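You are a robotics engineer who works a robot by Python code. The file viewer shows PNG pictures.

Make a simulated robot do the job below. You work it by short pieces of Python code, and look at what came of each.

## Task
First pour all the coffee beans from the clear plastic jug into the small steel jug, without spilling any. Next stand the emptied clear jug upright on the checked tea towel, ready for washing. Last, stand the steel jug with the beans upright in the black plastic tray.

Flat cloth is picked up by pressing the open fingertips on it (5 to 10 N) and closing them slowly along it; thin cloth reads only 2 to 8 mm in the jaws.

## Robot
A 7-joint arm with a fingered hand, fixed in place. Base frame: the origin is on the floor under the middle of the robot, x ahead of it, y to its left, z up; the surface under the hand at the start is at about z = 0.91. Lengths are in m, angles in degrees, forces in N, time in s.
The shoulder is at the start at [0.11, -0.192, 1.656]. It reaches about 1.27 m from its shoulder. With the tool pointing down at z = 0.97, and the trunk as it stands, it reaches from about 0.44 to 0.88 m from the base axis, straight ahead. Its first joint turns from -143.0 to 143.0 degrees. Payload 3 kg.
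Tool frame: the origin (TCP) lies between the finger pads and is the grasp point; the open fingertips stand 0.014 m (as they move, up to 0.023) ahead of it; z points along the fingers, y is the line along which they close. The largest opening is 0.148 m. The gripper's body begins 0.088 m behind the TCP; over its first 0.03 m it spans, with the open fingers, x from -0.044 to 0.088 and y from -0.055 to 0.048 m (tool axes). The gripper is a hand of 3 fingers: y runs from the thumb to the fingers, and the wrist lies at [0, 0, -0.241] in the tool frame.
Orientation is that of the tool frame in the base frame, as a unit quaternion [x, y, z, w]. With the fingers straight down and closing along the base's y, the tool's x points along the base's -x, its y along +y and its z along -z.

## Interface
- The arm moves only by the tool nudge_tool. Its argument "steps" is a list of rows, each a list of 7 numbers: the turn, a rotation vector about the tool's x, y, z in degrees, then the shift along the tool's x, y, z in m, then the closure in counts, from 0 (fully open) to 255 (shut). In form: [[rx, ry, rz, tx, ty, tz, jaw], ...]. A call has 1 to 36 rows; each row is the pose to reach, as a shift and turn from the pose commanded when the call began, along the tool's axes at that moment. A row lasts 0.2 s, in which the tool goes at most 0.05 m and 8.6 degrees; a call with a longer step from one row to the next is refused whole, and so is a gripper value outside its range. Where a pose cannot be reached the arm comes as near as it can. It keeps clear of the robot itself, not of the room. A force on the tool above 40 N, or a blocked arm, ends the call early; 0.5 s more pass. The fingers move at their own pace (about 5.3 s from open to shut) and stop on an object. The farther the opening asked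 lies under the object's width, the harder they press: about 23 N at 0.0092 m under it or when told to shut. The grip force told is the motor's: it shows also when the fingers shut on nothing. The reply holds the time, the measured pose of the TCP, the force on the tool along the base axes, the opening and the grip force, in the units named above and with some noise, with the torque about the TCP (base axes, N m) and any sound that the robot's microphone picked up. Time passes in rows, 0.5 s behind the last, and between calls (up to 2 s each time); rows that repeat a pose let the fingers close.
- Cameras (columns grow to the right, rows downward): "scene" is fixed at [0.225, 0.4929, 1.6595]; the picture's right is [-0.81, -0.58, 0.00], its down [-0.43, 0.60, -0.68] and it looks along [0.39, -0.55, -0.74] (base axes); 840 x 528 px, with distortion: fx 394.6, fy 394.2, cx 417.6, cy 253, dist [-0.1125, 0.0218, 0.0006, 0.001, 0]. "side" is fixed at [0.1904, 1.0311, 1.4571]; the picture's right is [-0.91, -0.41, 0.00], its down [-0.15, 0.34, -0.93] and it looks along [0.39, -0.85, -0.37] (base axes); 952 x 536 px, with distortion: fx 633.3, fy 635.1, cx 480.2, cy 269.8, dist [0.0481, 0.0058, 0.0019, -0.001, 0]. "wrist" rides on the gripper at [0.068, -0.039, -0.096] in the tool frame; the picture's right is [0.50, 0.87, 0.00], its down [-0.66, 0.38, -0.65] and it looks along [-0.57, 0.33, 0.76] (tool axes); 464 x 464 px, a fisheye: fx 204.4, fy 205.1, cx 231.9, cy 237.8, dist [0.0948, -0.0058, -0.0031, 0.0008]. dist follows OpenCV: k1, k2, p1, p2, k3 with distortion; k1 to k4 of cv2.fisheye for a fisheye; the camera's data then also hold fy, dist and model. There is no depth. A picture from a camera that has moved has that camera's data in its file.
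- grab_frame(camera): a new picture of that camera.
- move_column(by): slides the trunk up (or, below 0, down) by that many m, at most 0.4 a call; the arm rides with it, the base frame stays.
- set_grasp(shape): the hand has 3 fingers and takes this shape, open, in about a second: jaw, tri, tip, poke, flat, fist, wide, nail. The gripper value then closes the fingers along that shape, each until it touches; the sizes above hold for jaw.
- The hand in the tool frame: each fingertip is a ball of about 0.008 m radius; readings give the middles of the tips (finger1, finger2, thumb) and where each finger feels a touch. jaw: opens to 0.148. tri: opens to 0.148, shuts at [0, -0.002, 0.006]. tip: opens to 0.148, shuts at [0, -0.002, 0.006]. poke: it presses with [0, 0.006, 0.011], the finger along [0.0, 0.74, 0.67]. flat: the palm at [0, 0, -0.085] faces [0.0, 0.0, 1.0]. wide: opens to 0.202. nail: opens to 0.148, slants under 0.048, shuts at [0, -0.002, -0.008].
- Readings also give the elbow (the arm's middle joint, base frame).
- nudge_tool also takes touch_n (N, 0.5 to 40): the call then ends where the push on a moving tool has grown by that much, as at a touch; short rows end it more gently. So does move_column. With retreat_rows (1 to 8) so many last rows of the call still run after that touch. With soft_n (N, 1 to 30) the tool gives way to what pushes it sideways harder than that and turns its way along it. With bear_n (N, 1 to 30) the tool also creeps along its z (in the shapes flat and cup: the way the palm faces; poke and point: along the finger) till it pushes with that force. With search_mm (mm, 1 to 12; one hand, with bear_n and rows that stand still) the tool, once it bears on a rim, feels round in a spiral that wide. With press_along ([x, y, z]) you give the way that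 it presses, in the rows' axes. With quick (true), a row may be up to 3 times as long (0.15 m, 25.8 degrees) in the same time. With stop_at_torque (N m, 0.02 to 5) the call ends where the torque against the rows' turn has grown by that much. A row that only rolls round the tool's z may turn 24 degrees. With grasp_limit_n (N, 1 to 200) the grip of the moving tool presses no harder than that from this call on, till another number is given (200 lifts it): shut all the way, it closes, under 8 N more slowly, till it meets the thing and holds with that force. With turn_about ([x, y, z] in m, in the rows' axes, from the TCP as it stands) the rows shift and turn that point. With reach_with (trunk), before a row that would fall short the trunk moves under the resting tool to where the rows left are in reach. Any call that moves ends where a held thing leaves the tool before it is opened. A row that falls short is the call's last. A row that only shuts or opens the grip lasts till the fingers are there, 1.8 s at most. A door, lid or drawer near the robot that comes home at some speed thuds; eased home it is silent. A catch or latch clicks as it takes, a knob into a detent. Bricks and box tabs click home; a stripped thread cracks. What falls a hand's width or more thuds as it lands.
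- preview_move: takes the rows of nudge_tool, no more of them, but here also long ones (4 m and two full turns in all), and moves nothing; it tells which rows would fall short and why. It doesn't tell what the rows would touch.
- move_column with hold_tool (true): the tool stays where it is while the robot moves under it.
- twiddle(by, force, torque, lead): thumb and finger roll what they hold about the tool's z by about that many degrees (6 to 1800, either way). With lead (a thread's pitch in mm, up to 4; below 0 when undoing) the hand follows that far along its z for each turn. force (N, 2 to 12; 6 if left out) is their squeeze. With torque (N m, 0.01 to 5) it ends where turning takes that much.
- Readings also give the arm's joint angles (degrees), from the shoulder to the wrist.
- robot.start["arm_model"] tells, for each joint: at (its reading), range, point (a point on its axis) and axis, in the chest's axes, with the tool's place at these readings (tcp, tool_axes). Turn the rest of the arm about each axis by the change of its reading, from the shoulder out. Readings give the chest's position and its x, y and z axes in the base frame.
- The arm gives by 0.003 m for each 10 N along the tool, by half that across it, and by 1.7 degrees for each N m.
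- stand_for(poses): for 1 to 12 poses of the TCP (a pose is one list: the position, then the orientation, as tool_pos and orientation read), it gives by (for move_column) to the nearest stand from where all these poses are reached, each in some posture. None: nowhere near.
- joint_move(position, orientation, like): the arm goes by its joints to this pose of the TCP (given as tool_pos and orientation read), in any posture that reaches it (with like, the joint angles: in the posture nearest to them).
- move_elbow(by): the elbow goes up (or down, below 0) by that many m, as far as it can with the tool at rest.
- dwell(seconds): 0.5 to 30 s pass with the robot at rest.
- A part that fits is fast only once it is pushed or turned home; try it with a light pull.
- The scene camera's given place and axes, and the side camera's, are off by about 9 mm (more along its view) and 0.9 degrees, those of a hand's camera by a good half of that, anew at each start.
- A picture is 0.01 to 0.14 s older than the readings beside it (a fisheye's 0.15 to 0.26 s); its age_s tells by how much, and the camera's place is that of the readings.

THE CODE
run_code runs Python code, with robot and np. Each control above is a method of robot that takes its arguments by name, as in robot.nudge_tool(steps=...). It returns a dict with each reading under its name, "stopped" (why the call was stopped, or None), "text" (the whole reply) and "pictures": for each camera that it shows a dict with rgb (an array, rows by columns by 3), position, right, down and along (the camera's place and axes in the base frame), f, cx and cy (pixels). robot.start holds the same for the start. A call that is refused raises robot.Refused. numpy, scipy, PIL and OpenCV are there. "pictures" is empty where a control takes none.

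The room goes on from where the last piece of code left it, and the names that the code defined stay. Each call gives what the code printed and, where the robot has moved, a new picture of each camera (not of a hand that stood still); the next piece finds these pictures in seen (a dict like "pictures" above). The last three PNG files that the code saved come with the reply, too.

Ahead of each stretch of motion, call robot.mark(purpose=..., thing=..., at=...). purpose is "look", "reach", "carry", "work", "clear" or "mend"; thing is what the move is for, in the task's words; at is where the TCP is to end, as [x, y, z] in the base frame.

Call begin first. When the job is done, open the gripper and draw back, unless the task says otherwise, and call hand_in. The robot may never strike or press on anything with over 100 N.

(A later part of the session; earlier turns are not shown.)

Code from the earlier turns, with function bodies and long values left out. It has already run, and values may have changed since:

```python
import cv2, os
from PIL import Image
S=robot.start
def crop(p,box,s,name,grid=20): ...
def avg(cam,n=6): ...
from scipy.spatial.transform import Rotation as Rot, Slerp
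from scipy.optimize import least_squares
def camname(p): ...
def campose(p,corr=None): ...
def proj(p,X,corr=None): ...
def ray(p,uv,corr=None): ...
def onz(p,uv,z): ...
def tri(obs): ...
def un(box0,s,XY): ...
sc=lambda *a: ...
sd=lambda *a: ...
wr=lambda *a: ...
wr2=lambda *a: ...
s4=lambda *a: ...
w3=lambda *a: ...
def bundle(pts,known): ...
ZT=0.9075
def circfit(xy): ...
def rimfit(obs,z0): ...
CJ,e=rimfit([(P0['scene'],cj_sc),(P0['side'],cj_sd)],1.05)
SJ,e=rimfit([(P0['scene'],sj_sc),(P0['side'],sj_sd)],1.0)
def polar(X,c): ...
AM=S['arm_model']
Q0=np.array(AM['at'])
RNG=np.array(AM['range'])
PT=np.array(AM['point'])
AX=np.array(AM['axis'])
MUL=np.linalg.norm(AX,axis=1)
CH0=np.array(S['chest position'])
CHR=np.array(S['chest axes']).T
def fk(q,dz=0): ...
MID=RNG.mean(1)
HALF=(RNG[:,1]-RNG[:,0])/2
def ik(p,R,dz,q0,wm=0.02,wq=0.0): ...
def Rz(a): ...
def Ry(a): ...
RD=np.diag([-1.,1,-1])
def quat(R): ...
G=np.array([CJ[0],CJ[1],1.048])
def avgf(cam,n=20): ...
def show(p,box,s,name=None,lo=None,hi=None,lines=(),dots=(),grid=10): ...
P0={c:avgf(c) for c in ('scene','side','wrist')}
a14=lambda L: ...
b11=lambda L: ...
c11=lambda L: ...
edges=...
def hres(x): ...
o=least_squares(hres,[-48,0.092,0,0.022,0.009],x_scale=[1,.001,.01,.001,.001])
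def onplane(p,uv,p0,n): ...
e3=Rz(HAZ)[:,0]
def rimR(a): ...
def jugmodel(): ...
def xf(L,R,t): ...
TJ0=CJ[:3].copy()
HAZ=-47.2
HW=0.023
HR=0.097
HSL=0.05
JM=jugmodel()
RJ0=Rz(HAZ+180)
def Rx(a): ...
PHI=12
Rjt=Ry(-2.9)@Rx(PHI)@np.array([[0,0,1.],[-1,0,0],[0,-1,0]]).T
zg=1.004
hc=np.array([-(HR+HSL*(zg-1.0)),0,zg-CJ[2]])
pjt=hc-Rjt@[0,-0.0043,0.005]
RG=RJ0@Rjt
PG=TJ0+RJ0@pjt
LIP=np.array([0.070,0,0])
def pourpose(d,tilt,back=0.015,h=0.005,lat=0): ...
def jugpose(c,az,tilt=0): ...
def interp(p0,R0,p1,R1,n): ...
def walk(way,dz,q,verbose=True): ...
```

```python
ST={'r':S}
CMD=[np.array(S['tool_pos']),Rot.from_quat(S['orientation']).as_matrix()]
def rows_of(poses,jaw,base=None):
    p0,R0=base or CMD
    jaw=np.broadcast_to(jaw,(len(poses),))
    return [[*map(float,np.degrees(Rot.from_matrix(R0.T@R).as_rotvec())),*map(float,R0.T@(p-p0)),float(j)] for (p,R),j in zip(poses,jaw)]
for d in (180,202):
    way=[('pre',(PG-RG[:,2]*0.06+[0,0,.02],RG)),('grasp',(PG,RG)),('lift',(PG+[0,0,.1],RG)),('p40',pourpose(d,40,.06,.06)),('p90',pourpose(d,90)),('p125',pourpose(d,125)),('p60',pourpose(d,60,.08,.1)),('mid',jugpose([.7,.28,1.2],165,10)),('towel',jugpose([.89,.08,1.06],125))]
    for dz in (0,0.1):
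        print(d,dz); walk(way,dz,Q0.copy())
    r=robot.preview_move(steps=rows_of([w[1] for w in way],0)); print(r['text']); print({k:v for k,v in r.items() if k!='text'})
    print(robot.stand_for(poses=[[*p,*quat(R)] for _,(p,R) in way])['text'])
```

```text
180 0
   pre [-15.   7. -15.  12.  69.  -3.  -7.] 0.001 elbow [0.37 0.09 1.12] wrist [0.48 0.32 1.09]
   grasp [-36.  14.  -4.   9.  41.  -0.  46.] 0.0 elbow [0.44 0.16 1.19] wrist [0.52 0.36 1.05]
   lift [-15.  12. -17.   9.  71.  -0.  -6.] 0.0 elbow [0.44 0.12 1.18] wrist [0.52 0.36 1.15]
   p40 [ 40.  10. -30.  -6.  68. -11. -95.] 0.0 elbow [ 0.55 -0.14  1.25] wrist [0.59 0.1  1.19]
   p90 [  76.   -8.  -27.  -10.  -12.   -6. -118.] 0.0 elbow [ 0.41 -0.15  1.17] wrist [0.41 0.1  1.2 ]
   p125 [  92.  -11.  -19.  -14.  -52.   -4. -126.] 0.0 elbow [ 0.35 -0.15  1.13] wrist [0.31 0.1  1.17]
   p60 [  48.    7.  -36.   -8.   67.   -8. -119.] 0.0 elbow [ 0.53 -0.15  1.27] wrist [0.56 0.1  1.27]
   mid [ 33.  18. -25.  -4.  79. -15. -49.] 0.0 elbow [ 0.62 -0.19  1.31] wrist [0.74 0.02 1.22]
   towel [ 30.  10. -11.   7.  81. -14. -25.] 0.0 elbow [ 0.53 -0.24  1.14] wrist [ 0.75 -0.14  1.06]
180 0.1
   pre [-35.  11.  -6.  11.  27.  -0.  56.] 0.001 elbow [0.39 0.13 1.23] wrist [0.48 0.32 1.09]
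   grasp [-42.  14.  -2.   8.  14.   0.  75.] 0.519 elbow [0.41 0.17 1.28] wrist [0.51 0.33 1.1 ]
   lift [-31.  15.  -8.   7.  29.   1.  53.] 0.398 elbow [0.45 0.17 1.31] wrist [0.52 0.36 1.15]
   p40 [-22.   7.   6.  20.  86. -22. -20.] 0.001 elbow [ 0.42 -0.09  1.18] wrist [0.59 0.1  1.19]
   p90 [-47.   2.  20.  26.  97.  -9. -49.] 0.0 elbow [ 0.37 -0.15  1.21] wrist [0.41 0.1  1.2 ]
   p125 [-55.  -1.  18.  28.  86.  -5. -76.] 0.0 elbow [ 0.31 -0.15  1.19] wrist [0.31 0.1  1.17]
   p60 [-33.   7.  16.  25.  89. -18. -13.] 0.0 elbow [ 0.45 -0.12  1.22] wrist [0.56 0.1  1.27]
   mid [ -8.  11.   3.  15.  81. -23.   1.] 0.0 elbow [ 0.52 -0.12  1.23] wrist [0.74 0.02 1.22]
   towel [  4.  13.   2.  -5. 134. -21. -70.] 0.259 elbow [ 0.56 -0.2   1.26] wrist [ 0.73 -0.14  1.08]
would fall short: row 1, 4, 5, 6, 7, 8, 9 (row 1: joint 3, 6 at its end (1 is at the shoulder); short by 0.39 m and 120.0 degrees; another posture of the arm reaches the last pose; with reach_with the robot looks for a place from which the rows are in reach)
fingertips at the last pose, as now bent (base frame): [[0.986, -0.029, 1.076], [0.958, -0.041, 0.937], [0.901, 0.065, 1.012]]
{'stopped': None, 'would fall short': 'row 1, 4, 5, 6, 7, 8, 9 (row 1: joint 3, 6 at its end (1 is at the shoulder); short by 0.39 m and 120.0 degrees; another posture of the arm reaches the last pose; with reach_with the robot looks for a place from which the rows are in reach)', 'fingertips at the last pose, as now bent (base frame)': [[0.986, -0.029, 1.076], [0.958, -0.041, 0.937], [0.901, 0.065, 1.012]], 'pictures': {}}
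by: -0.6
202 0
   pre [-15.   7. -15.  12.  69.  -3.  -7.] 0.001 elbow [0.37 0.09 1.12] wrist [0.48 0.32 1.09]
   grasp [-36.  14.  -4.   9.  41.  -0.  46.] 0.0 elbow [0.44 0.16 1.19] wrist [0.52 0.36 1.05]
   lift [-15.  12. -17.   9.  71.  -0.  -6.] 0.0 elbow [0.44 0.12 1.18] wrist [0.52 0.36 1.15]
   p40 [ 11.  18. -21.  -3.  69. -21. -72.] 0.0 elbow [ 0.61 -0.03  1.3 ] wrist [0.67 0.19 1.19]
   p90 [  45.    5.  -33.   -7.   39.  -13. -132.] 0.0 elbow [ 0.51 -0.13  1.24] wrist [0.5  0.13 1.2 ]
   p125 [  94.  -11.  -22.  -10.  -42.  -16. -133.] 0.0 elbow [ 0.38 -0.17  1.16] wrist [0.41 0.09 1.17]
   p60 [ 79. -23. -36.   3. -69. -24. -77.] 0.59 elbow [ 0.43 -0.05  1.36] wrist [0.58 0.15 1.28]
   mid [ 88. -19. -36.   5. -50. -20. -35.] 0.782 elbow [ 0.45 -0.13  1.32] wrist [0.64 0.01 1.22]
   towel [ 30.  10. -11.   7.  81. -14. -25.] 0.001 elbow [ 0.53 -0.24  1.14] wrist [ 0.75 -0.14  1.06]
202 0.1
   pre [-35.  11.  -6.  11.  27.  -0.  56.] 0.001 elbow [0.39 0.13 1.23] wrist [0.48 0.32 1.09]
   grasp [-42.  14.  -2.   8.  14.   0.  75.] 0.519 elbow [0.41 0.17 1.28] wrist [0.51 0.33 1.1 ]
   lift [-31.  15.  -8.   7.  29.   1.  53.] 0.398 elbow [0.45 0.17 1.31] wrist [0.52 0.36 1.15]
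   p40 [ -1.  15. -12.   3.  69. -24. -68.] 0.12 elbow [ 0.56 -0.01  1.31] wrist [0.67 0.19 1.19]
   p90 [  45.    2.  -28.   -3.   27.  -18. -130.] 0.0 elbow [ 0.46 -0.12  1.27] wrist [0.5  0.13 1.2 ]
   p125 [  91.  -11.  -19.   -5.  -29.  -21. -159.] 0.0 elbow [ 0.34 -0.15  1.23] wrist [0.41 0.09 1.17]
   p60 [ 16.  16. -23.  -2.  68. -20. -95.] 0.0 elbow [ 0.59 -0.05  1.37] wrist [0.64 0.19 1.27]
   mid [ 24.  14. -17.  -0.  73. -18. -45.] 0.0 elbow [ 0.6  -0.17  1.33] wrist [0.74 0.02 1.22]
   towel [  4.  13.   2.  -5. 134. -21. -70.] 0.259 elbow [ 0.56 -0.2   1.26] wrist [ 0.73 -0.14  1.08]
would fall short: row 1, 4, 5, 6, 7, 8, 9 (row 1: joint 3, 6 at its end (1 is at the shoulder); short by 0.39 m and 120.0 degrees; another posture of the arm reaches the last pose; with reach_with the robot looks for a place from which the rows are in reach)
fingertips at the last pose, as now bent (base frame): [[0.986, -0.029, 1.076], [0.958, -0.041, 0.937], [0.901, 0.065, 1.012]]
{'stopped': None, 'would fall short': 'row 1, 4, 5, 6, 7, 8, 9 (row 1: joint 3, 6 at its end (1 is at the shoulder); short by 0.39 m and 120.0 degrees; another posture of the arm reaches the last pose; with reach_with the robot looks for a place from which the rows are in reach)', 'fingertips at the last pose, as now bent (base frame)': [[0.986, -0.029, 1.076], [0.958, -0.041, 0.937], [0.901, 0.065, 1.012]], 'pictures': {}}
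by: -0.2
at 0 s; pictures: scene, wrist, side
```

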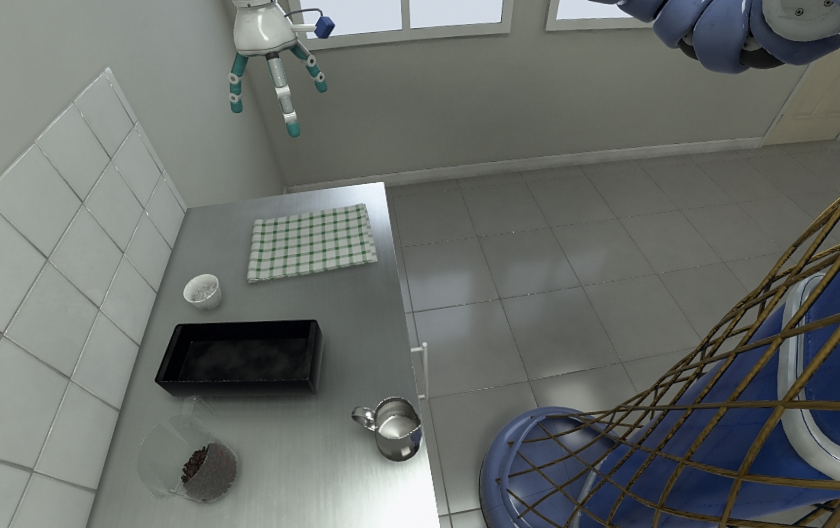

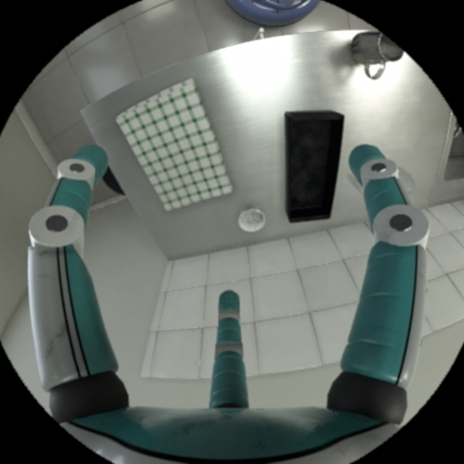

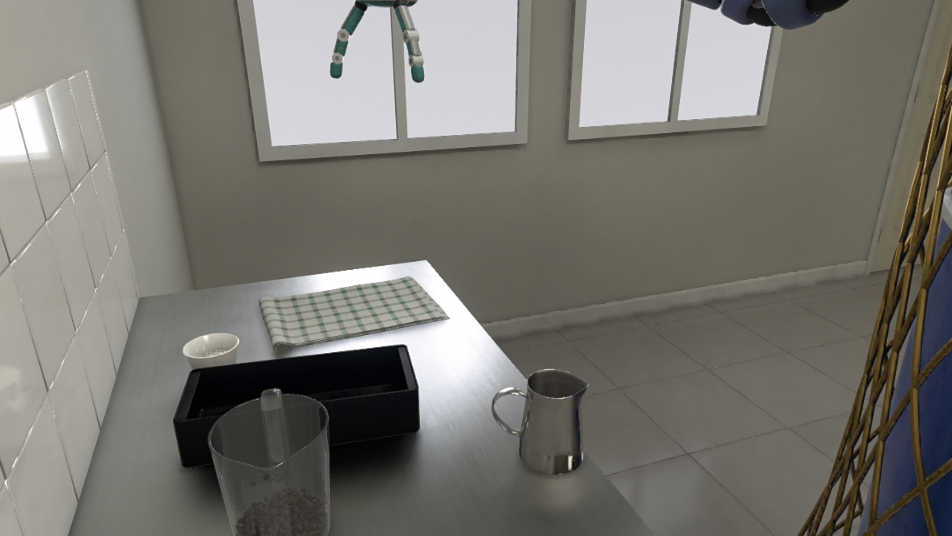

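```python
import time
t0=time.time()
def sf(*poses): return robot.stand_for(poses=[[*map(float,p),*map(float,quat(R))] for p,R in poses])['by']
print('grasp',sf((PG,RG)),time.time()-t0)
for d in (135,160,180,202,220,240):
    print(d,[(t,sf(pourpose(d,t,.015 if t>80 else .05,.005 if t>80 else .04))) for t in (60,90,110,125)],round(time.time()-t0))
```

```text
grasp -0.2 0.11374855041503906
135 [(60, 0.0), (90, 0.0), (110, -0.1), (125, 0.0)] 1
160 [(60, 0.0), (90, 0.0), (110, 0.0), (125, 0.0)] 1
180 [(60, 0.0), (90, 0.0), (110, 0.0), (125, 0.0)] 1
202 [(60, 0.0), (90, 0.0), (110, 0.0), (125, 0.0)] 2
220 [(60, -0.1), (90, 0.0), (110, 0.0), (125, 0.0)] 2
240 [(60, -0.2), (90, 0.0), (110, 0.0), (125, 0.0)] 3
at 0 s; pictures: scene, wrist, side
```

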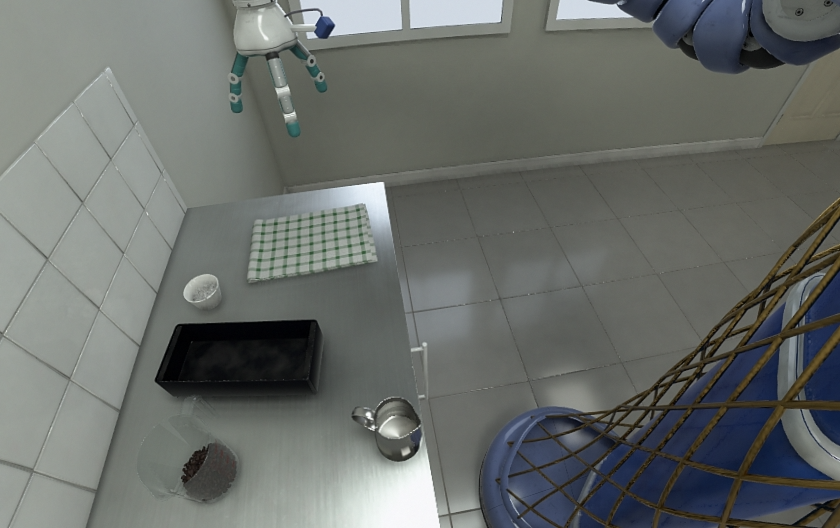

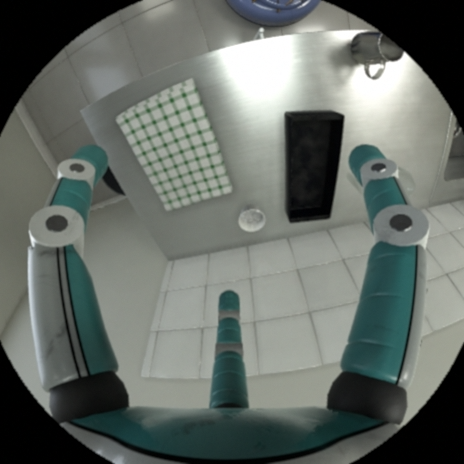

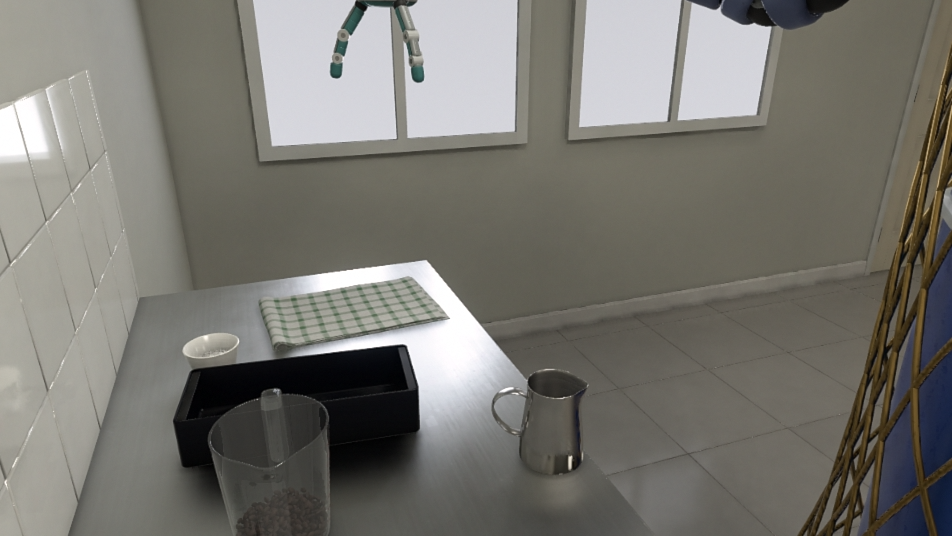

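```python
WR=PT[5]
def wristpt(q4,dz):
    return fk(np.r_[q4,Q0[4:]],dz)[2][5]
def family(p,R,dz,q3s=range(-35,36,7)):
    out=[]
    for q3 in q3s:
        seen_=[]
        for q4 in (-10,22):
            for q5,q6,q7 in((80,-15,-40),(-90,15,120),(-90,15,-120),(0,-15,-100)):
                def res(x):
                    q=np.r_[x[:2],q3,x[2:]]; a,b,_=fk(q,dz); return np.r_[(a-p)*10,Rot.from_matrix(b@R.T).as_rotvec()*3]
                I=[0,1,3,4,5,6]
                o=least_squares(res,[-20-q3,12,q4,q5,q6,q7],bounds=(RNG[I,0],RNG[I,1]),max_nfev=30)
                q=np.r_[o.x[:2],q3,o.x[2:]]
                if o.cost<1e-6 and not any(np.abs(q-s).max()<1 for s in seen_): seen_.append(q)
        out+=seen_
    return out
dz=-0.2
for nm,(p,R) in [('grasp',(PG,RG)),('p40',pourpose(202,40,.06,.06)),('p90',pourpose(202,90)),('p125',pourpose(202,125)),('towel',jugpose([.89,.08,1.06],125))]:
    print(nm)
    for q in family(p,R,dz): print('   ',q.round(0),np.abs((q-MID)/HALF).max().round(2),fk(q,dz)[2][3].round(2))
```

```text
grasp
    [-11.   9. -35.  18. -39. -12.  71.] 0.97 [0.33 0.19 1.09]
    [  -5.   22.  -35.  -13. -145.  -22. -123.] 0.97 [0.45 0.18 1.22]
    [  1.  14. -28.   5.  59.   3.  -4.] 0.78 [0.48 0.11 1.08]
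    [  0.  16. -28.   3.  54.   4.   7.] 0.78 [0.5  0.11 1.11]
    [-21.  11. -28.  22. -27. -16.  69.] 0.78 [0.31 0.21 1.04]
    [-13.  11. -21.   9. 107.   1. -48.] 0.65 [0.41 0.14 0.99]
    [-15.  25. -21.  -5.  37.   8.  52.] 0.62 [0.53 0.18 1.24]
    [-30.  12. -21.  24. -22. -18.  75.] 0.58 [0.31 0.22 1.  ]
    [-26.  12. -14.  11. 132.   2. -61.] 0.8 [0.39 0.15 0.97]
    [-27.  27. -14.  -7.  27.   9.  67.] 0.68 [0.51 0.23 1.28]
    [-37.  12. -14.  25. -18. -20.  82.] 0.56 [0.32 0.21 0.98]
    [-36.  13.  -7.  11. 147.   2. -65.] 0.9 [0.39 0.16 0.96]
    [-38.  28.  -7.  -8.  18.   9.  77.] 0.71 [0.49 0.26 1.29]
    [-45.  13.  -7.  26. -13. -21.  90.] 0.58 [0.34 0.2  0.96]
    [-46.  13.   0.  11. 158.   2. -65.] 0.96 [0.39 0.16 0.96]
    [-48.  28.   0.  -8.  10.   9.  85.] 0.71 [0.47 0.27 1.29]
    [-52.  13.   0.  25.  -9. -21.  99.] 0.57 [0.35 0.19 0.96]
    [-59.  28.   7.  -7.   2.   7.  92.] 0.71 [0.44 0.28 1.29]
    [-59.  13.   7.  25.  -5. -21. 107.] 0.62 [0.37 0.17 0.97]
    [-70.  27.  14.  -5.  -7.   5. 103.] 0.67 [0.39 0.29 1.27]
    [-67.  13.  14.  23.  -0. -19. 115.] 0.67 [0.37 0.16 0.99]
    [-76.  13.  21.  20.   5. -17. 121.] 0.7 [0.37 0.16 1.02]
    [-88.  15.  28.  14.  15. -11. 116.] 0.78 [0.34 0.18 1.09]
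p40
    [ 26.  22. -35.   1.  59. -20. -37.] 0.97 [ 0.59 -0.05  1.23]
    [  3.  33. -35. -11. -55.  16.  99.] 0.97 [0.49 0.13 1.37]
    [ 11.  10. -35.  21.  23. -37. -12.] 0.97 [0.45 0.09 1.09]
    [   1.   12.  -35.   11. -157.   22.  160.] 0.97 [0.43 0.14 1.11]
    [ 14.  31. -28. -13. 105. -22. -88.] 0.84 [ 0.62 -0.01  1.34]
    [ -8.  33. -28. -13. -54.  19.  93.] 0.88 [0.5  0.17 1.39]
    [  4.  12. -28.  23.  37. -37.  -3.] 0.96 [0.48 0.09 1.05]
    [  -9.   14.  -28.   14. -148.   24.  166.] 0.97 [0.43 0.17 1.08]
    [-17.  33. -21. -15. -57.  20.  89.] 0.91 [0.51 0.19 1.4 ]
    [ -2.  13. -21.  24.  50. -36.   5.] 0.93 [0.51 0.07 1.03]
    [ -18.   16.  -21.   16. -139.   25.  172.] 1.0 [0.44 0.18 1.06]
    [-25.  33. -14. -16. -61.  21.  86.] 0.95 [0.51 0.21 1.4 ]
    [ -8.  15. -14.  24.  61. -35.  11.] 0.89 [0.53 0.06 1.02]
    [-33.  33.  -7. -16. -67.  22.  85.] 0.96 [0.51 0.22 1.4 ]
    [-14.  16.  -7.  24.  71. -33.  15.] 0.85 [0.55 0.04 1.02]
    [-42.  33.   0. -16. -73.  22.  86.] 0.95 [0.51 0.22 1.4 ]
    [-20.  17.   0.  23.  80. -31.  16.] 0.81 [0.57 0.02 1.02]
    [-50.  32.   7. -15. -80.  23.  90.] 0.91 [0.5  0.22 1.39]
    [-27.  17.   7.  22.  88. -30.  14.] 0.77 [0.57 0.01 1.04]
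    [-59.  31.  14. -13. -86.  23.  96.] 0.84 [0.48 0.22 1.36]
    [-34.  17.  14.  21.  97. -29.  10.] 0.74 [ 0.57 -0.    1.06]
    [-46.  33.  21. -15.  73. -28. -91.] 0.92 [0.57 0.05 1.38]
    [-70.  29.  21.  -8. -89.  25. 110.] 0.74 [0.44 0.23 1.31]
    [-43.  17.  21.  18. 106. -28.   2.] 0.72 [ 0.55 -0.01  1.08]
    [-67.  17.  21.  13. -82.  23. 167.] 0.97 [0.44 0.15 1.08]
    [-57.  32.  28. -11.  70. -30. -81.] 0.83 [0.53 0.06 1.36]
    [-53.  16.  28.  15. 115. -29.  -9.] 0.78 [ 0.52 -0.01  1.11]
    [-70.  29.  35.  -6.  76. -33. -67.] 0.97 [0.48 0.08 1.32]
    [-66.  16.  35.   9. 121. -31. -23.] 0.97 [0.48 0.02 1.15]
p90
    [ -17.    9.  -35.   24. -164.   29.  122.] 1.0 [0.28 0.21 1.09]
    [ -23.   12.  -28.   25. -154.   30.  134.] 0.94 [0.31 0.22 1.05]
    [ -29.   13.  -21.   26. -146.   30.  143.] 0.89 [0.34 0.22 1.02]
    [-12.  11. -14.  35.  68. -37. -11.] 0.95 [0.45 0.07 0.95]
    [ -35.   14.  -14.   27. -138.   29.  151.] 0.88 [0.36 0.22 1.  ]
    [-16.  12.  -7.  35.  75. -34.  -2.] 0.92 [0.49 0.04 0.96]
    [ -41.   14.   -7.   28. -131.   27.  156.] 0.91 [0.38 0.2  0.98]
    [-20.  14.   0.  35.  80. -30.   5.] 0.93 [0.53 0.01 0.97]
    [ -47.   14.    0.   28. -123.   25.  160.] 0.93 [0.39 0.17 0.97]
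    [-24.  15.   7.  35.  85. -27.  11.] 0.94 [ 0.56 -0.03  1.  ]
    [ -52.   13.    7.   28. -116.   22.  161.] 0.94 [0.4  0.13 0.96]
    [-29.  16.  14.  35.  89. -24.  13.] 0.93 [ 0.57 -0.06  1.03]
    [ -58.   11.   14.   27. -107.   19.  160.] 0.93 [0.41 0.09 0.96]
    [-34.  16.  21.  34.  94. -21.  12.] 0.9 [ 0.56 -0.08  1.06]
    [-64.   9.  21.  27. -97.  15. 158.] 0.92 [0.41 0.04 0.97]
    [-41.  15.  28.  32. 102. -18.   4.] 0.82 [ 0.54 -0.1   1.1 ]
    [-69.   7.  28.  26. -85.  11. 153.] 0.89 [ 0.41 -0.01  1.  ]
    [-48.  13.  35.  28. 121. -16. -20.] 0.97 [ 0.51 -0.12  1.12]
    [-73.   3.  35.  26. -67.   7. 145.] 0.97 [ 0.41 -0.06  1.05]
p125
    [ -26.    8.  -35.   29. -161.   33.   92.] 0.98 [0.21 0.23 1.08]
    [ -31.   11.  -28.   31. -152.   33.  106.] 0.93 [0.24 0.24 1.04]
    [ -36.   12.  -21.   32. -145.   32.  118.] 0.89 [0.27 0.24 1.01]
    [ -42.   13.  -14.   33. -139.   31.  127.] 0.85 [0.3  0.23 0.98]
    [ -47.   12.   -7.   33. -133.   28.  132.] 0.84 [0.32 0.2  0.95]
    [ -52.   11.    0.   32. -127.   24.  135.] 0.83 [0.33 0.16 0.93]
    [ -57.   10.    7.   32. -122.   20.  137.] 0.81 [0.35 0.11 0.92]
    [ -61.    8.   14.   31. -115.   16.  136.] 0.79 [0.36 0.05 0.92]
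    [ -66.    5.   21.   31. -108.   11.  134.] 0.78 [ 0.37 -0.01  0.94]
    [-70.   2.  28.  30. -98.   5. 130.] 0.78 [ 0.38 -0.08  0.97]
    [-72.  -2.  35.  30. -82.  -0. 121.] 0.97 [ 0.39 -0.13  1.03]
towel
    [  63.    7.  -35.   -6.  139.   -6. -121.] 0.97 [ 0.53 -0.27  1.07]
    [ 43.  25. -35.  -6. -24.   5. 102.] 0.97 [ 0.62 -0.2   1.27]
    [ 61.  12. -35.   2.  33.  -9.   5.] 0.97 [ 0.56 -0.3   1.11]
    [ 43.   4. -35.  22.   6. -26.  17.] 0.97 [ 0.5  -0.09  1.05]
    [ 31.  28. -28.  -9. -21.   9. 104.] 0.78 [ 0.65 -0.16  1.3 ]
    [  26.    8.  -28.   12. -161.   10. -158.] 0.98 [ 0.51 -0.05  1.02]
    [ 34.   6. -28.  25.  15. -28.  29.] 0.78 [ 0.51 -0.09  1.  ]
    [ 21.  29. -21. -11. -23.  12. 107.] 0.77 [ 0.67 -0.13  1.3 ]
    [  17.   10.  -21.   14. -153.   11. -151.] 0.93 [ 0.52 -0.05  0.98]
    [ 26.   8. -21.  26.  23. -28.  41.] 0.72 [ 0.51 -0.11  0.96]
    [ 11.  29. -14. -12. -28.  14. 109.] 0.81 [ 0.69 -0.11  1.31]
    [   8.   11.  -14.   15. -146.   12. -146.] 0.89 [ 0.53 -0.06  0.96]
    [ 20.  10. -14.  27.  30. -28.  51.] 0.71 [ 0.52 -0.14  0.94]
    [  2.  29.  -7. -12. -33.  15. 112.] 0.83 [ 0.69 -0.09  1.3 ]
    [  -1.   12.   -7.   16. -138.   12. -142.] 0.84 [ 0.53 -0.07  0.95]
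    [ 14.  11.  -7.  27.  37. -26.  60.] 0.68 [ 0.53 -0.17  0.93]
    [ -8.  29.   0. -12. -39.  15. 116.] 0.82 [ 0.69 -0.07  1.3 ]
    [  -9.   12.    0.   16. -128.   11. -139.] 0.81 [ 0.53 -0.08  0.94]
    [  8.  12.   0.  27.  44. -25.  68.] 0.64 [ 0.53 -0.2   0.94]
    [-17.  28.   7. -11. -46.  16. 123.] 0.78 [ 0.67 -0.05  1.28]
    [ -19.   12.    7.   15. -117.   10. -140.] 0.81 [ 0.52 -0.09  0.95]
    [  1.  12.   7.  27.  50. -23.  73.] 0.61 [ 0.54 -0.23  0.95]
    [-28.  27.  14.  -9. -53.  15. 133.] 0.77 [ 0.64 -0.02  1.26]
    [ -28.   12.   14.   14. -103.    9. -143.] 0.83 [ 0.52 -0.09  0.97]
    [ -6.  12.  14.  25.  58. -21.  76.] 0.56 [ 0.53 -0.25  0.98]
    [-40.  23.  21.  -4. -59.  15. 151.] 0.88 [0.6 0.  1.2]
    [ -40.   12.   21.   11.  -83.    9. -154.] 0.89 [ 0.51 -0.07  1.01]
    [-14.  12.  21.  23.  68. -18.  72.] 0.58 [ 0.53 -0.26  1.01]
    [-29.  26.  28. -16. 115. -26. -66.] 0.98 [ 0.61 -0.16  1.27]
    [-23.  12.  28.  17.  91. -15.  51.] 0.78 [ 0.52 -0.25  1.06]
    [-44.  21.  35.  -9. 119. -26. -38.] 0.97 [ 0.55 -0.11  1.22]
    [-41.  11.  35.   5. 130. -19.   6.] 0.97 [ 0.5  -0.18  1.1 ]
at 0 s; pictures: none, as the robot has not moved
```

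```python
SEG=0.0795; NS=[1,3,2,4,1,3,1]; UAX=AX/MUL[:,None]
# sub-joint points at the start readings
SUB=[(0,PT[0])]; dcur=UAX[0].copy()
for g in (1,2,3,4,5,6):
    if NS[g]==1: SUB.append((g,PT[g])); continue
    dirs=[Rot.from_rotvec(UAX[g]*np.radians(Q0[g])*k).apply(dcur) for k in range(1,NS[g]+1)]
    ps=[PT[g]]
    for dd in dirs[-2::-1]: ps.insert(0,ps[0]-SEG*dd)
    gap=ps[0]-SUB[-1][1]; print(g,gap@dcur,np.linalg.norm(gap-dcur*(gap@dcur)))
    SUB+=[(g,p) for p in ps]; dcur=dirs[-1]
print(dcur,AM['tool_axes'][2])
KX=[np.array([[0,-a[2],a[1]],[a[2],0,-a[0]],[-a[1],a[0],0]]) for a in UAX]; KX2=[k@k for k in KX]
TCP0=np.array(AM['tcp']); TA0=np.array(AM['tool_axes']).T
def fk(q,dz=0):
    R=np.eye(3); t=np.zeros(3); js=[]; a=np.radians(np.asarray(q)-Q0)
    Rs=[np.eye(3)+np.sin(a[i])*KX[i]+(1-np.cos(a[i]))*KX2[i] for i in range(7)]
    for g,p in SUB:
        w=R@p+t; js.append(w); R=R@Rs[g]; t=w-R@p
    o=CH0+[0,0,dz]
    return CHR@(R@TCP0+t)+o, CHR@R@TA0, np.array(js)@CHR.T+o
def family(p,R,dz,q3s=range(-32,33,8)):
    out=[]
    for q3 in q3s:
        seen_=[]
        for q2,q4 in ((28,-10),(5,22)):
            for q5,q6,q7 in((80,-15,-40),(-90,15,120),(0,-15,100),(0,15,100)):
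                def res(x):
                    q=np.r_[x[:2],q3,x[2:]]; a,b,_=fk(q,dz); return np.r_[(a-p)*10,Rot.from_matrix(b@R.T).as_rotvec()*3]
                I=[0,1,3,4,5,6]
                o=least_squares(res,[-40-q3,q2,q4,q5,q6,q7],bounds=(RNG[I,0],RNG[I,1]),max_nfev=30)
                q=np.r_[o.x[:2],q3,o.x[2:]]
                if o.cost<1e-6 and not any(np.abs(q-s).max()<1 for s in seen_): seen_.append(q)
        out+=seen_
    return out
for nm,(p,R),dz in [('grasp',(PG,RG),-0.1),('grasp',(PG,RG),-0.15),('grasp',(PG,RG),-0.2),('p40',pourpose(202,40,.06,.06),-.15),('p90',pourpose(202,90),-.15),('p125',pourpose(202,125),-.15),('p90',pourpose(202,90),0),('towel',jugpose([.89,.08,1.06],125),-.15)]:
    print(nm,dz)
    for q in family(p,R,dz):
        J=fk(q,dz)[2]; print('   ',q.round(0),np.abs((q-MID)/HALF).max().round(2),J[9].round(2),J[J[:,2].argmin()].round(2))
```

```text
. 105.] 0.61 [0.32 0.14 1.  ] [0.32 0.14 1.  ]
    [-55.  11.   0.  19. 159.  11. -67.] 0.97 [0.34 0.13 1.  ] [0.29 0.06 1.  ]
    [-55.  11.   0.  19. -21. -11. 113.] 0.66 [0.34 0.13 1.  ] [0.29 0.06 1.  ]
    [-64.  11.   8.  19. -16. -11. 122.] 0.71 [0.35 0.12 1.  ] [0.35 0.12 1.  ]
    [-74.  10.  16.  18. -10. -11. 131.] 0.76 [0.36 0.11 1.01] [0.36 0.11 1.01]
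    [-86.  10.  24.  16.  -5. -11. 140.] 0.81 [0.37 0.1  1.03] [0.37 0.1  1.03]
    [-101.    8.   32.   12.    1.   -9.  149.] 0.89 [0.36 0.1  1.06] [0.56 0.4  1.04]
grasp -0.2
    [-14.   9. -32.  15. 129.   8. -90.] 0.89 [0.3  0.16 1.03] [0.25 0.09 1.03]
    [-14.   9. -32.  15. -51.  -8.  90.] 0.89 [0.3  0.16 1.03] [0.25 0.09 1.03]
    [-27.  10. -24.  18. 142.  10. -90.] 0.86 [0.3  0.16 1.  ] [0.25 0.1  1.  ]
    [-27.  10. -24.  18. -38. -10.  90.] 0.67 [0.3  0.16 1.  ] [0.25 0.1  1.  ]
    [-37.  11. -16.  19. 150.  11. -86.] 0.91 [0.31 0.16 0.98] [0.26 0.09 0.98]
    [-37.  11. -16.  19. -30. -11.  94.] 0.55 [0.31 0.16 0.98] [0.26 0.09 0.98]
    [-46.  11.  -8.  20. 156.  13. -79.] 0.95 [0.32 0.15 0.97] [0.28 0.09 0.96]
    [-46.  11.  -8.  20. -24. -13. 101.] 0.59 [0.32 0.15 0.97] [0.28 0.09 0.96]
    [-55.  11.   0.  21. 162.  14. -71.] 0.99 [0.34 0.14 0.97] [0.3  0.07 0.96]
    [-55.  11.   0.  21. -18. -14. 109.] 0.63 [0.34 0.14 0.97] [0.3  0.07 0.96]
    [-63.  11.   8.  20. -12. -14. 117.] 0.68 [0.36 0.12 0.97] [0.31 0.06 0.96]
    [-72.  11.  16.  20.  -6. -14. 125.] 0.73 [0.37 0.11 0.98] [0.33 0.05 0.98]
    [-83.  10.  24.  18.   0. -13. 134.] 0.78 [0.38 0.1  1.  ] [0.34 0.04 1.  ]
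    [-96.   9.  32.  15.   7. -11. 141.] 0.89 [0.38 0.1  1.03] [0.33 0.03 1.02]
p40 -0.15
    [ 10.  11. -32.  17.  28. -32. -17.] 0.89 [0.45 0.04 1.12] [0.38 0.   1.1 ]
    [  10.   11.  -32.   17. -152.   32.  163.] 0.95 [0.45 0.04 1.12] [0.38 0.   1.1 ]
    [ -1.  12. -24.  19.  41. -32. -12.] 0.83 [0.46 0.04 1.09] [0.39 0.   1.08]
    [  -1.   12.  -24.   19. -139.   32.  168.] 0.98 [0.46 0.04 1.09] [0.39 0.   1.08]
    [-10.  13. -16.  20.  53. -31.  -7.] 0.81 [0.48 0.03 1.08] [ 0.41 -0.    1.06]
    [-18.  13.  -8.  21.  64. -30.  -4.] 0.77 [0.49 0.02 1.07] [ 0.42 -0.02  1.05]
    [-26.  14.   0.  21.  76. -29.  -2.] 0.74 [0.5  0.   1.07] [ 0.44 -0.03  1.05]
    [-35.  14.   8.  20.  87. -27.  -2.] 0.69 [ 0.51 -0.01  1.07] [ 0.44 -0.05  1.05]
    [-44.  14.  16.  19.  98. -26.  -4.] 0.66 [ 0.52 -0.02  1.09] [ 0.45 -0.06  1.07]
    [-54.  13.  24.  18. 110. -25.  -8.] 0.67 [ 0.51 -0.03  1.1 ] [ 0.44 -0.07  1.09]
    [-66.  12.  32.  15. -57.  24. 166.] 0.97 [ 0.5  -0.03  1.13] [ 0.43 -0.07  1.11]
    [-66.  12.  32.  15. 123. -24. -14.] 0.89 [ 0.5  -0.03  1.13] [ 0.43 -0.07  1.11]
p90 -0.15
    [-19.   4. -32.  32.  26. -39. -60.] 1.0 [0.28 0.07 1.08] [0.2  0.06 1.06]
    [ -19.    4.  -32.   32. -154.   39.  120.] 1.0 [0.28 0.07 1.08] [0.2  0.06 1.06]
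    [-20.   4. -24.  32.  41. -36. -50.] 0.93 [0.3  0.05 1.04] [0.23 0.03 1.02]
    [ -20.    4.  -24.   32. -139.   36.  130.] 0.93 [0.3  0.05 1.04] [0.23 0.03 1.02]
    [-22.   5. -16.  32.  54. -33. -43.] 0.85 [0.33 0.02 1.02] [ 0.26 -0.    0.99]
    [ -22.    5.  -16.   32. -126.   33.  137.] 0.85 [0.33 0.02 1.02] [ 0.26 -0.    0.99]
    [-25.   6.  -8.  31.  65. -30. -37.] 0.79 [ 0.36 -0.01  1.  ] [ 0.29 -0.04  0.98]
    [ -25.    6.   -8.   31. -115.   30.  143.] 0.83 [ 0.36 -0.01  1.  ] [ 0.29 -0.04  0.98]
    [-29.   6.   0.  31.  75. -26. -33.] 0.78 [ 0.39 -0.04  1.  ] [ 0.32 -0.08  0.97]
    [ -29.    6.    0.   31. -105.   26.  147.] 0.85 [ 0.39 -0.04  1.  ] [ 0.32 -0.08  0.97]
    [-32.   6.   8.  31.  85. -23. -31.] 0.77 [ 0.41 -0.07  1.01] [ 0.35 -0.12  0.98]
    [-32.   6.   8.  31. -96.  23. 149.] 0.87 [ 0.41 -0.07  1.01] [ 0.35 -0.12  0.98]
    [-36.   6.  16.  30. -85.  19. 150.] 0.87 [ 0.43 -0.1   1.03] [ 0.37 -0.15  1.01]
    [-36.   6.  16.  30.  95. -19. -30.] 0.76 [ 0.43 -0.1   1.03] [ 0.37 -0.15  1.01]
    [-41.   6.  24.  30. -73.  16. 147.] 0.86 [ 0.45 -0.13  1.06] [ 0.39 -0.18  1.04]
    [-41.   6.  24.  30. 107. -16. -33.] 0.74 [ 0.45 -0.13  1.06] [ 0.39 -0.18  1.04]
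    [-46.   6.  32.  29. -57.  13. 141.] 0.89 [ 0.45 -0.15  1.1 ] [ 0.32 -0.23  1.07]
    [-46.   6.  32.  29. 123. -13. -39.] 0.89 [ 0.45 -0.15  1.1 ] [ 0.32 -0.23  1.07]
p125 -0.15
    [-30.  -0. -24.  36.  49. -36. -85.] 0.96 [0.21 0.02 1.01] [0.13 0.   1.  ]
    [ -30.   -0.  -24.   36. -131.   36.   95.] 0.96 [0.21 0.02 1.01] [0.13 0.   1.  ]
    [-29.   0. -16.  35.  60. -33. -78.] 0.94 [ 0.23 -0.01  0.98] [ 0.16 -0.03  0.96]
    [ -29.    0.  -16.   35. -120.   33.  102.] 0.94 [ 0.23 -0.01  0.98] [ 0.16 -0.03  0.96]
    [-30.   1.  -8.  35.  70. -29. -72.] 0.92 [ 0.27 -0.04  0.97] [ 0.2  -0.08  0.94]
    [ -30.    1.   -8.   35. -110.   29.  108.] 0.92 [ 0.27 -0.04  0.97] [ 0.2  -0.07  0.94]
    [ -31.    1.    0.   35. -101.   25.  112.] 0.92 [ 0.3  -0.08  0.96] [ 0.23 -0.12  0.94]
    [-31.   1.   0.  35.  79. -25. -68.] 0.92 [ 0.3  -0.08  0.96] [ 0.23 -0.12  0.94]
    [-32.   2.   8.  35. -93.  20. 114.] 0.91 [ 0.33 -0.12  0.97] [ 0.27 -0.16  0.95]
    [-32.   2.   8.  35.  87. -20. -66.] 0.91 [ 0.33 -0.12  0.97] [ 0.27 -0.16  0.95]
    [-34.   2.  16.  35. -84.  16. 115.] 0.91 [ 0.36 -0.15  1.  ] [ 0.3  -0.2   0.97]
    [-34.   2.  16.  35.  96. -16. -65.] 0.91 [ 0.36 -0.15  1.  ] [ 0.3  -0.2   0.97]
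    [-36.   2.  24.  34. -73.  12. 113.] 0.91 [ 0.38 -0.18  1.03] [ 0.33 -0.23  1.01]
    [-36.   2.  24.  34. 107. -12. -67.] 0.91 [ 0.38 -0.18  1.03] [ 0.33 -0.23  1.01]
    [-38.   2.  32.  34. -55.   8. 104.] 0.9 [ 0.4  -0.2   1.07] [ 0.35 -0.26  1.05]
    [-38.   2.  32.  34. 125.  -8. -76.] 0.9 [ 0.4  -0.2   1.07] [ 0.35 -0.26  1.05]
p90 0
    [ -7.  -1. -32.  28.  27. -37. -80.] 0.95 [0.25 0.05 1.17] [0.25 0.05 1.17]
    [  -7.   -1.  -32.   28. -153.   37.  100.] 0.95 [0.25 0.05 1.17] [0.25 0.05 1.17]
    [-11.   1. -24.  28.  43. -35. -72.] 0.89 [0.26 0.03 1.13] [0.26 0.03 1.13]
    [ -11.    1.  -24.   28. -137.   35.  109.] 0.89 [0.26 0.03 1.13] [0.26 0.03 1.13]
    [-17.   2. -16.  28.  56. -32. -65.] 0.81 [ 0.28 -0.    1.1 ] [ 0.28 -0.    1.1 ]
    [ -17.    2.  -16.   28. -124.   32.  115.] 0.81 [ 0.28 -0.    1.1 ] [ 0.28 -0.    1.1 ]
    [-23.   3.  -8.  28.  69. -28. -60.] 0.72 [ 0.3  -0.04  1.09] [ 0.23 -0.07  1.08]
    [ -23.    3.   -8.   28. -111.   28.  120.] 0.72 [ 0.3  -0.04  1.09] [ 0.23 -0.07  1.08]
    [ -29.    3.    0.   27. -100.   25.  123.] 0.72 [ 0.33 -0.07  1.08] [ 0.26 -0.11  1.08]
    [-29.   3.   0.  27.  80. -25. -57.] 0.64 [ 0.33 -0.07  1.08] [ 0.26 -0.11  1.08]
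    [-36.   3.   8.  27. -88.  21. 124.] 0.72 [ 0.36 -0.1   1.09] [ 0.29 -0.14  1.09]
    [-35.   3.   8.  27.  92. -21. -56.] 0.63 [ 0.36 -0.1   1.09] [ 0.29 -0.14  1.09]
    [-43.   3.  16.  26. -75.  18. 122.] 0.71 [ 0.38 -0.13  1.11] [ 0.32 -0.18  1.11]
    [-43.   3.  16.  26. 105. -18. -58.] 0.64 [ 0.38 -0.13  1.11] [ 0.32 -0.18  1.11]
    [-50.   2.  24.  26. -58.  14. 116.] 0.68 [ 0.4  -0.15  1.14] [ 0.4  -0.15  1.14]
    [-50.   2.  24.  26. 122. -14. -64.] 0.74 [ 0.4  -0.15  1.14] [ 0.4  -0.15  1.14]
    [-59.   1.  32.  24. -35.  12. 104.] 0.89 [ 0.42 -0.16  1.18] [ 0.42 -0.16  1.18]
    [-59.   1.  32.  24. 145. -12. -76.] 0.89 [ 0.42 -0.16  1.18] [ 0.42 -0.16  1.18]
towel -0.15
    [ 38.   5. -32.  18.  11. -20.  19.] 0.89 [ 0.46 -0.11  1.05] [ 0.8  -0.11  1.05]
    [ 27.   7. -24.  20.  21. -20.  27.] 0.67 [ 0.46 -0.12  1.02] [ 0.38 -0.11  1.02]
    [ 17.   8. -16.  21.  30. -19.  36.] 0.5 [ 0.47 -0.14  1.  ] [ 0.39 -0.14  0.99]
    [  8.   9.  -8.  22.  39. -18.  43.] 0.47 [ 0.47 -0.17  0.98] [ 0.39 -0.16  0.98]
    [  0.   9.   0.  22.  48. -17.  49.] 0.44 [ 0.47 -0.19  0.98] [ 0.39 -0.19  0.98]
    [ -8.   9.   8.  21.  57. -15.  54.] 0.42 [ 0.47 -0.22  0.99] [ 0.39 -0.22  0.98]
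    [-18.   9.  16.  20.  68. -13.  57.] 0.44 [ 0.47 -0.24  1.  ] [ 0.39 -0.24  1.  ]
    [-28.   8.  24.  19.  81. -10.  56.] 0.67 [ 0.47 -0.26  1.02] [ 0.47 -0.26  1.02]
    [-41.   6.  32.  16. 102.  -8.  49.] 0.89 [ 0.47 -0.26  1.05] [ 0.8  -0.11  1.05]
at 0 s; pictures: none, as the robot has not moved
```

```python
def setgrasp(phi,zg,yaw=0):
    global Rjt,pjt,RG,PG
    Rjt=Ry(-2.9)@Rz(yaw)@Rx(phi)@np.array([[0,0,1.],[-1,0,0],[0,-1,0]]).T
    hc=np.array([-(HR+HSL*(zg-1.0)),0,zg-CJ[2]]); pjt=hc-Rjt@[0,-0.0043,0.005]
    RG=RJ0@Rjt; PG=TJ0+RJ0@pjt
aa=np.radians(np.arange(0,360,10))
SAZ=-157.5
steelpts=np.vstack([np.c_[SJ[0]+r*np.cos(aa),SJ[1]+r*np.sin(aa),0*aa+z] for r,z in((.036,1.021),(.038,.99),(.04,.96),(.043,.93))]+[np.array([[*(SJ[:2]+Rz(22.5)[:2,0]*r),z] for r,z in((.05,1.008),(.06,1.009),(.072,1.003),(.08,.987),(.075,.965),(-.045,1.021))])])
TRAY=np.array([[0.663,0.274,.98],[0.581,0.376,.98],[0.8215,0.565,.98],[0.903,0.463,.98]])
traypts=np.vstack([np.linspace(TRAY[i],TRAY[(i+1)%4],30) for i in range(4)])
def armline(q,dz):
    p,R,J=fk(q,dz); J=np.vstack([J,p-R[:,2]*0.09]); return np.vstack([np.linspace(J[i],J[i+1],6) for i in range(len(J)-1)])
def mind(A,B): return np.linalg.norm(A[:,None]-B[None],axis=2).min()
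for phi in (12,20,28):
    setgrasp(phi,1.006)
    for dz in (0,-0.04,-0.08,-0.12):
        for q in family(PG,RG,dz,(-16,0,16)):
            if abs(q[4])<100:
                L=armline(q,dz); print(phi,dz,q.round(0),fk(q,dz)[2][9].round(2),'steel',mind(L,steelpts).round(3),'tray',mind(L,traypts).round(3))
    print('stand_for',sf((PG,RG)))
print(np.linalg.norm(np.diff(fk(Q0)[2],axis=0),axis=1))
```

```text
12 0 [-28.  12. -16.   9.  59.   3.  10.] [0.33 0.13 1.12] steel 0.069 tray 0.062
12 0 [-32.  27. -16. -15.  25.  19.  79.] [0.43 0.21 1.29] steel 0.08 tray 0.062
12 0 [-55.  29.   0. -17.  13.  20.  89.] [0.41 0.24 1.3 ] steel 0.08 tray 0.062
12 0 [-55.  12.   0.  12. -70.  -4. 165.] [0.33 0.13 1.11] steel 0.068 tray 0.062
12 0 [-78.  27.  16. -14.   3.  17.  96.] [0.38 0.24 1.29] steel 0.08 tray 0.062
12 -0.04 [-30.  11. -16.  12. -70.  -4. 137.] [0.32 0.13 1.09] steel 0.066 tray 0.062
12 -0.04 [-55.  11.   0.  14. -43.  -6. 137.] [0.33 0.12 1.07] steel 0.065 tray 0.062
12 -0.04 [-80.  11.  16.  12. -36.  -6. 158.] [0.35 0.11 1.09] steel 0.068 tray 0.062
12 -0.08 [-32.  11. -16.  14. -46.  -5. 112.] [0.31 0.14 1.06] steel 0.061 tray 0.062
12 -0.08 [-55.  11.   0.  16. -30.  -8. 124.] [0.33 0.12 1.04] steel 0.062 tray 0.062
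12 -0.08 [-78.  10.  16.  15. -22.  -8. 143.] [0.35 0.11 1.06] steel 0.066 tray 0.062
12 -0.12 [-34.  10. -16.  16. -36.  -7. 102.] [0.31 0.14 1.03] steel 0.057 tray 0.062
12 -0.12 [-55.  11.   0.  18. -24. -10. 116.] [0.33 0.13 1.02] steel 0.059 tray 0.062
12 -0.12 [-76.  10.  16.  17. -14. -10. 135.] [0.36 0.11 1.03] steel 0.065 tray 0.062
stand_for -0.2
20 0 [-33.  30. -16. -16.  28.  16.  80.] [0.43 0.22 1.33] steel 0.109 tray 0.071
20 0 [-29.  12. -16.  11. -52.  -5. 121.] [0.33 0.14 1.14] steel 0.103 tray 0.071
20 0 [-54.  12.   0.  13. -28.  -7. 123.] [0.34 0.13 1.12] steel 0.101 tray 0.071
20 0 [-76.  29.  16. -16.  -1.  15.  94.] [0.4  0.25 1.33] steel 0.109 tray 0.071
20 0 [-80.  12.  16.  11. -15.  -7. 137.] [0.35 0.12 1.14] steel 0.104 tray 0.071
20 -0.04 [-31.  11. -16.  14. -39.  -8. 107.] [0.32 0.14 1.11] steel 0.098 tray 0.071
20 -0.04 [-54.  12.   0.  16. -21. -10. 115.] [0.34 0.13 1.09] steel 0.097 tray 0.071
20 -0.04 [-77.  11.  16.  14.  -8.  -9. 129.] [0.36 0.12 1.11] steel 0.101 tray 0.071
20 -0.08 [-33.  11. -16.  16. -34. -10. 100.] [0.32 0.15 1.08] steel 0.093 tray 0.071
20 -0.08 [-55.  11.   0.  17. -17. -12. 111.] [0.34 0.13 1.06] steel 0.093 tray 0.071
20 -0.08 [-76.  11.  16.  16.  -4. -12. 125.] [0.36 0.11 1.08] steel 0.098 tray 0.071
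20 -0.12 [-35.  11. -16.  17. -31. -12.  97.] [0.32 0.15 1.05] steel 0.088 tray 0.071
20 -0.12 [-55.  12.   0.  19. -15. -14. 108.] [0.34 0.14 1.04] steel 0.088 tray 0.071
20 -0.12 [-74.  11.  16.  18.  -1. -14. 122.] [0.37 0.11 1.05] steel 0.095 tray 0.071
stand_for -0.2
28 0 [-34.  31. -16. -16.  31.  12.  79.] [0.44 0.23 1.36] steel 0.141 tray 0.081
28 0 [-30.  12. -16.  12. -37. -10. 106.] [0.34 0.15 1.16] steel 0.138 tray 0.081
28 0 [-54.  13.   0.  14. -15. -11. 110.] [0.35 0.14 1.14] steel 0.136 tray 0.081
28 0 [-74.  31.  16. -16.  -2.  11.  93.] [0.41 0.25 1.36] steel 0.141 tray 0.081
28 0 [-78.  12.  16.  12.   3. -10. 119.] [0.36 0.13 1.16] steel 0.139 tray 0.081
28 -0.04 [-32.  12. -16.  14. -32. -12. 101.] [0.34 0.15 1.13] steel 0.133 tray 0.081
28 -0.04 [-54.  12.   0.  16. -13. -14. 108.] [0.35 0.14 1.11] steel 0.131 tray 0.081
28 -0.04 [-76.  12.  16.  15.   4. -13. 117.] [0.37 0.13 1.13] steel 0.136 tray 0.081
28 -0.08 [-34.  12. -16.  16. -30. -14.  97.] [0.33 0.16 1.1 ] steel 0.127 tray 0.081
28 -0.08 [-54.  12.   0.  18. -12. -16. 106.] [0.35 0.14 1.09] steel 0.126 tray 0.081
28 -0.08 [-74.  12.  16.  16.   6. -15. 116.] [0.38 0.13 1.1 ] steel 0.132 tray 0.081
28 -0.12 [-35.  12. -16.  18. -29. -16.  95.] [0.33 0.17 1.08] steel 0.119 tray 0.081
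28 -0.12 [-54.  13.   0.  19. -11. -18. 104.] [0.36 0.15 1.06] steel 0.119 tray 0.081
28 -0.12 [-73.  12.  16.  18.   7. -17. 115.] [0.38 0.13 1.08] steel 0.128 tray 0.081
stand_for -0.2
[0.085  0.0795 0.0795 0.0796 0.0795 0.0797 0.0795 0.0795 0.0795 0.0795 0.0678 0.0795 0.0795 0.06  ]
at 0 s; pictures: scene, wrist, side
```

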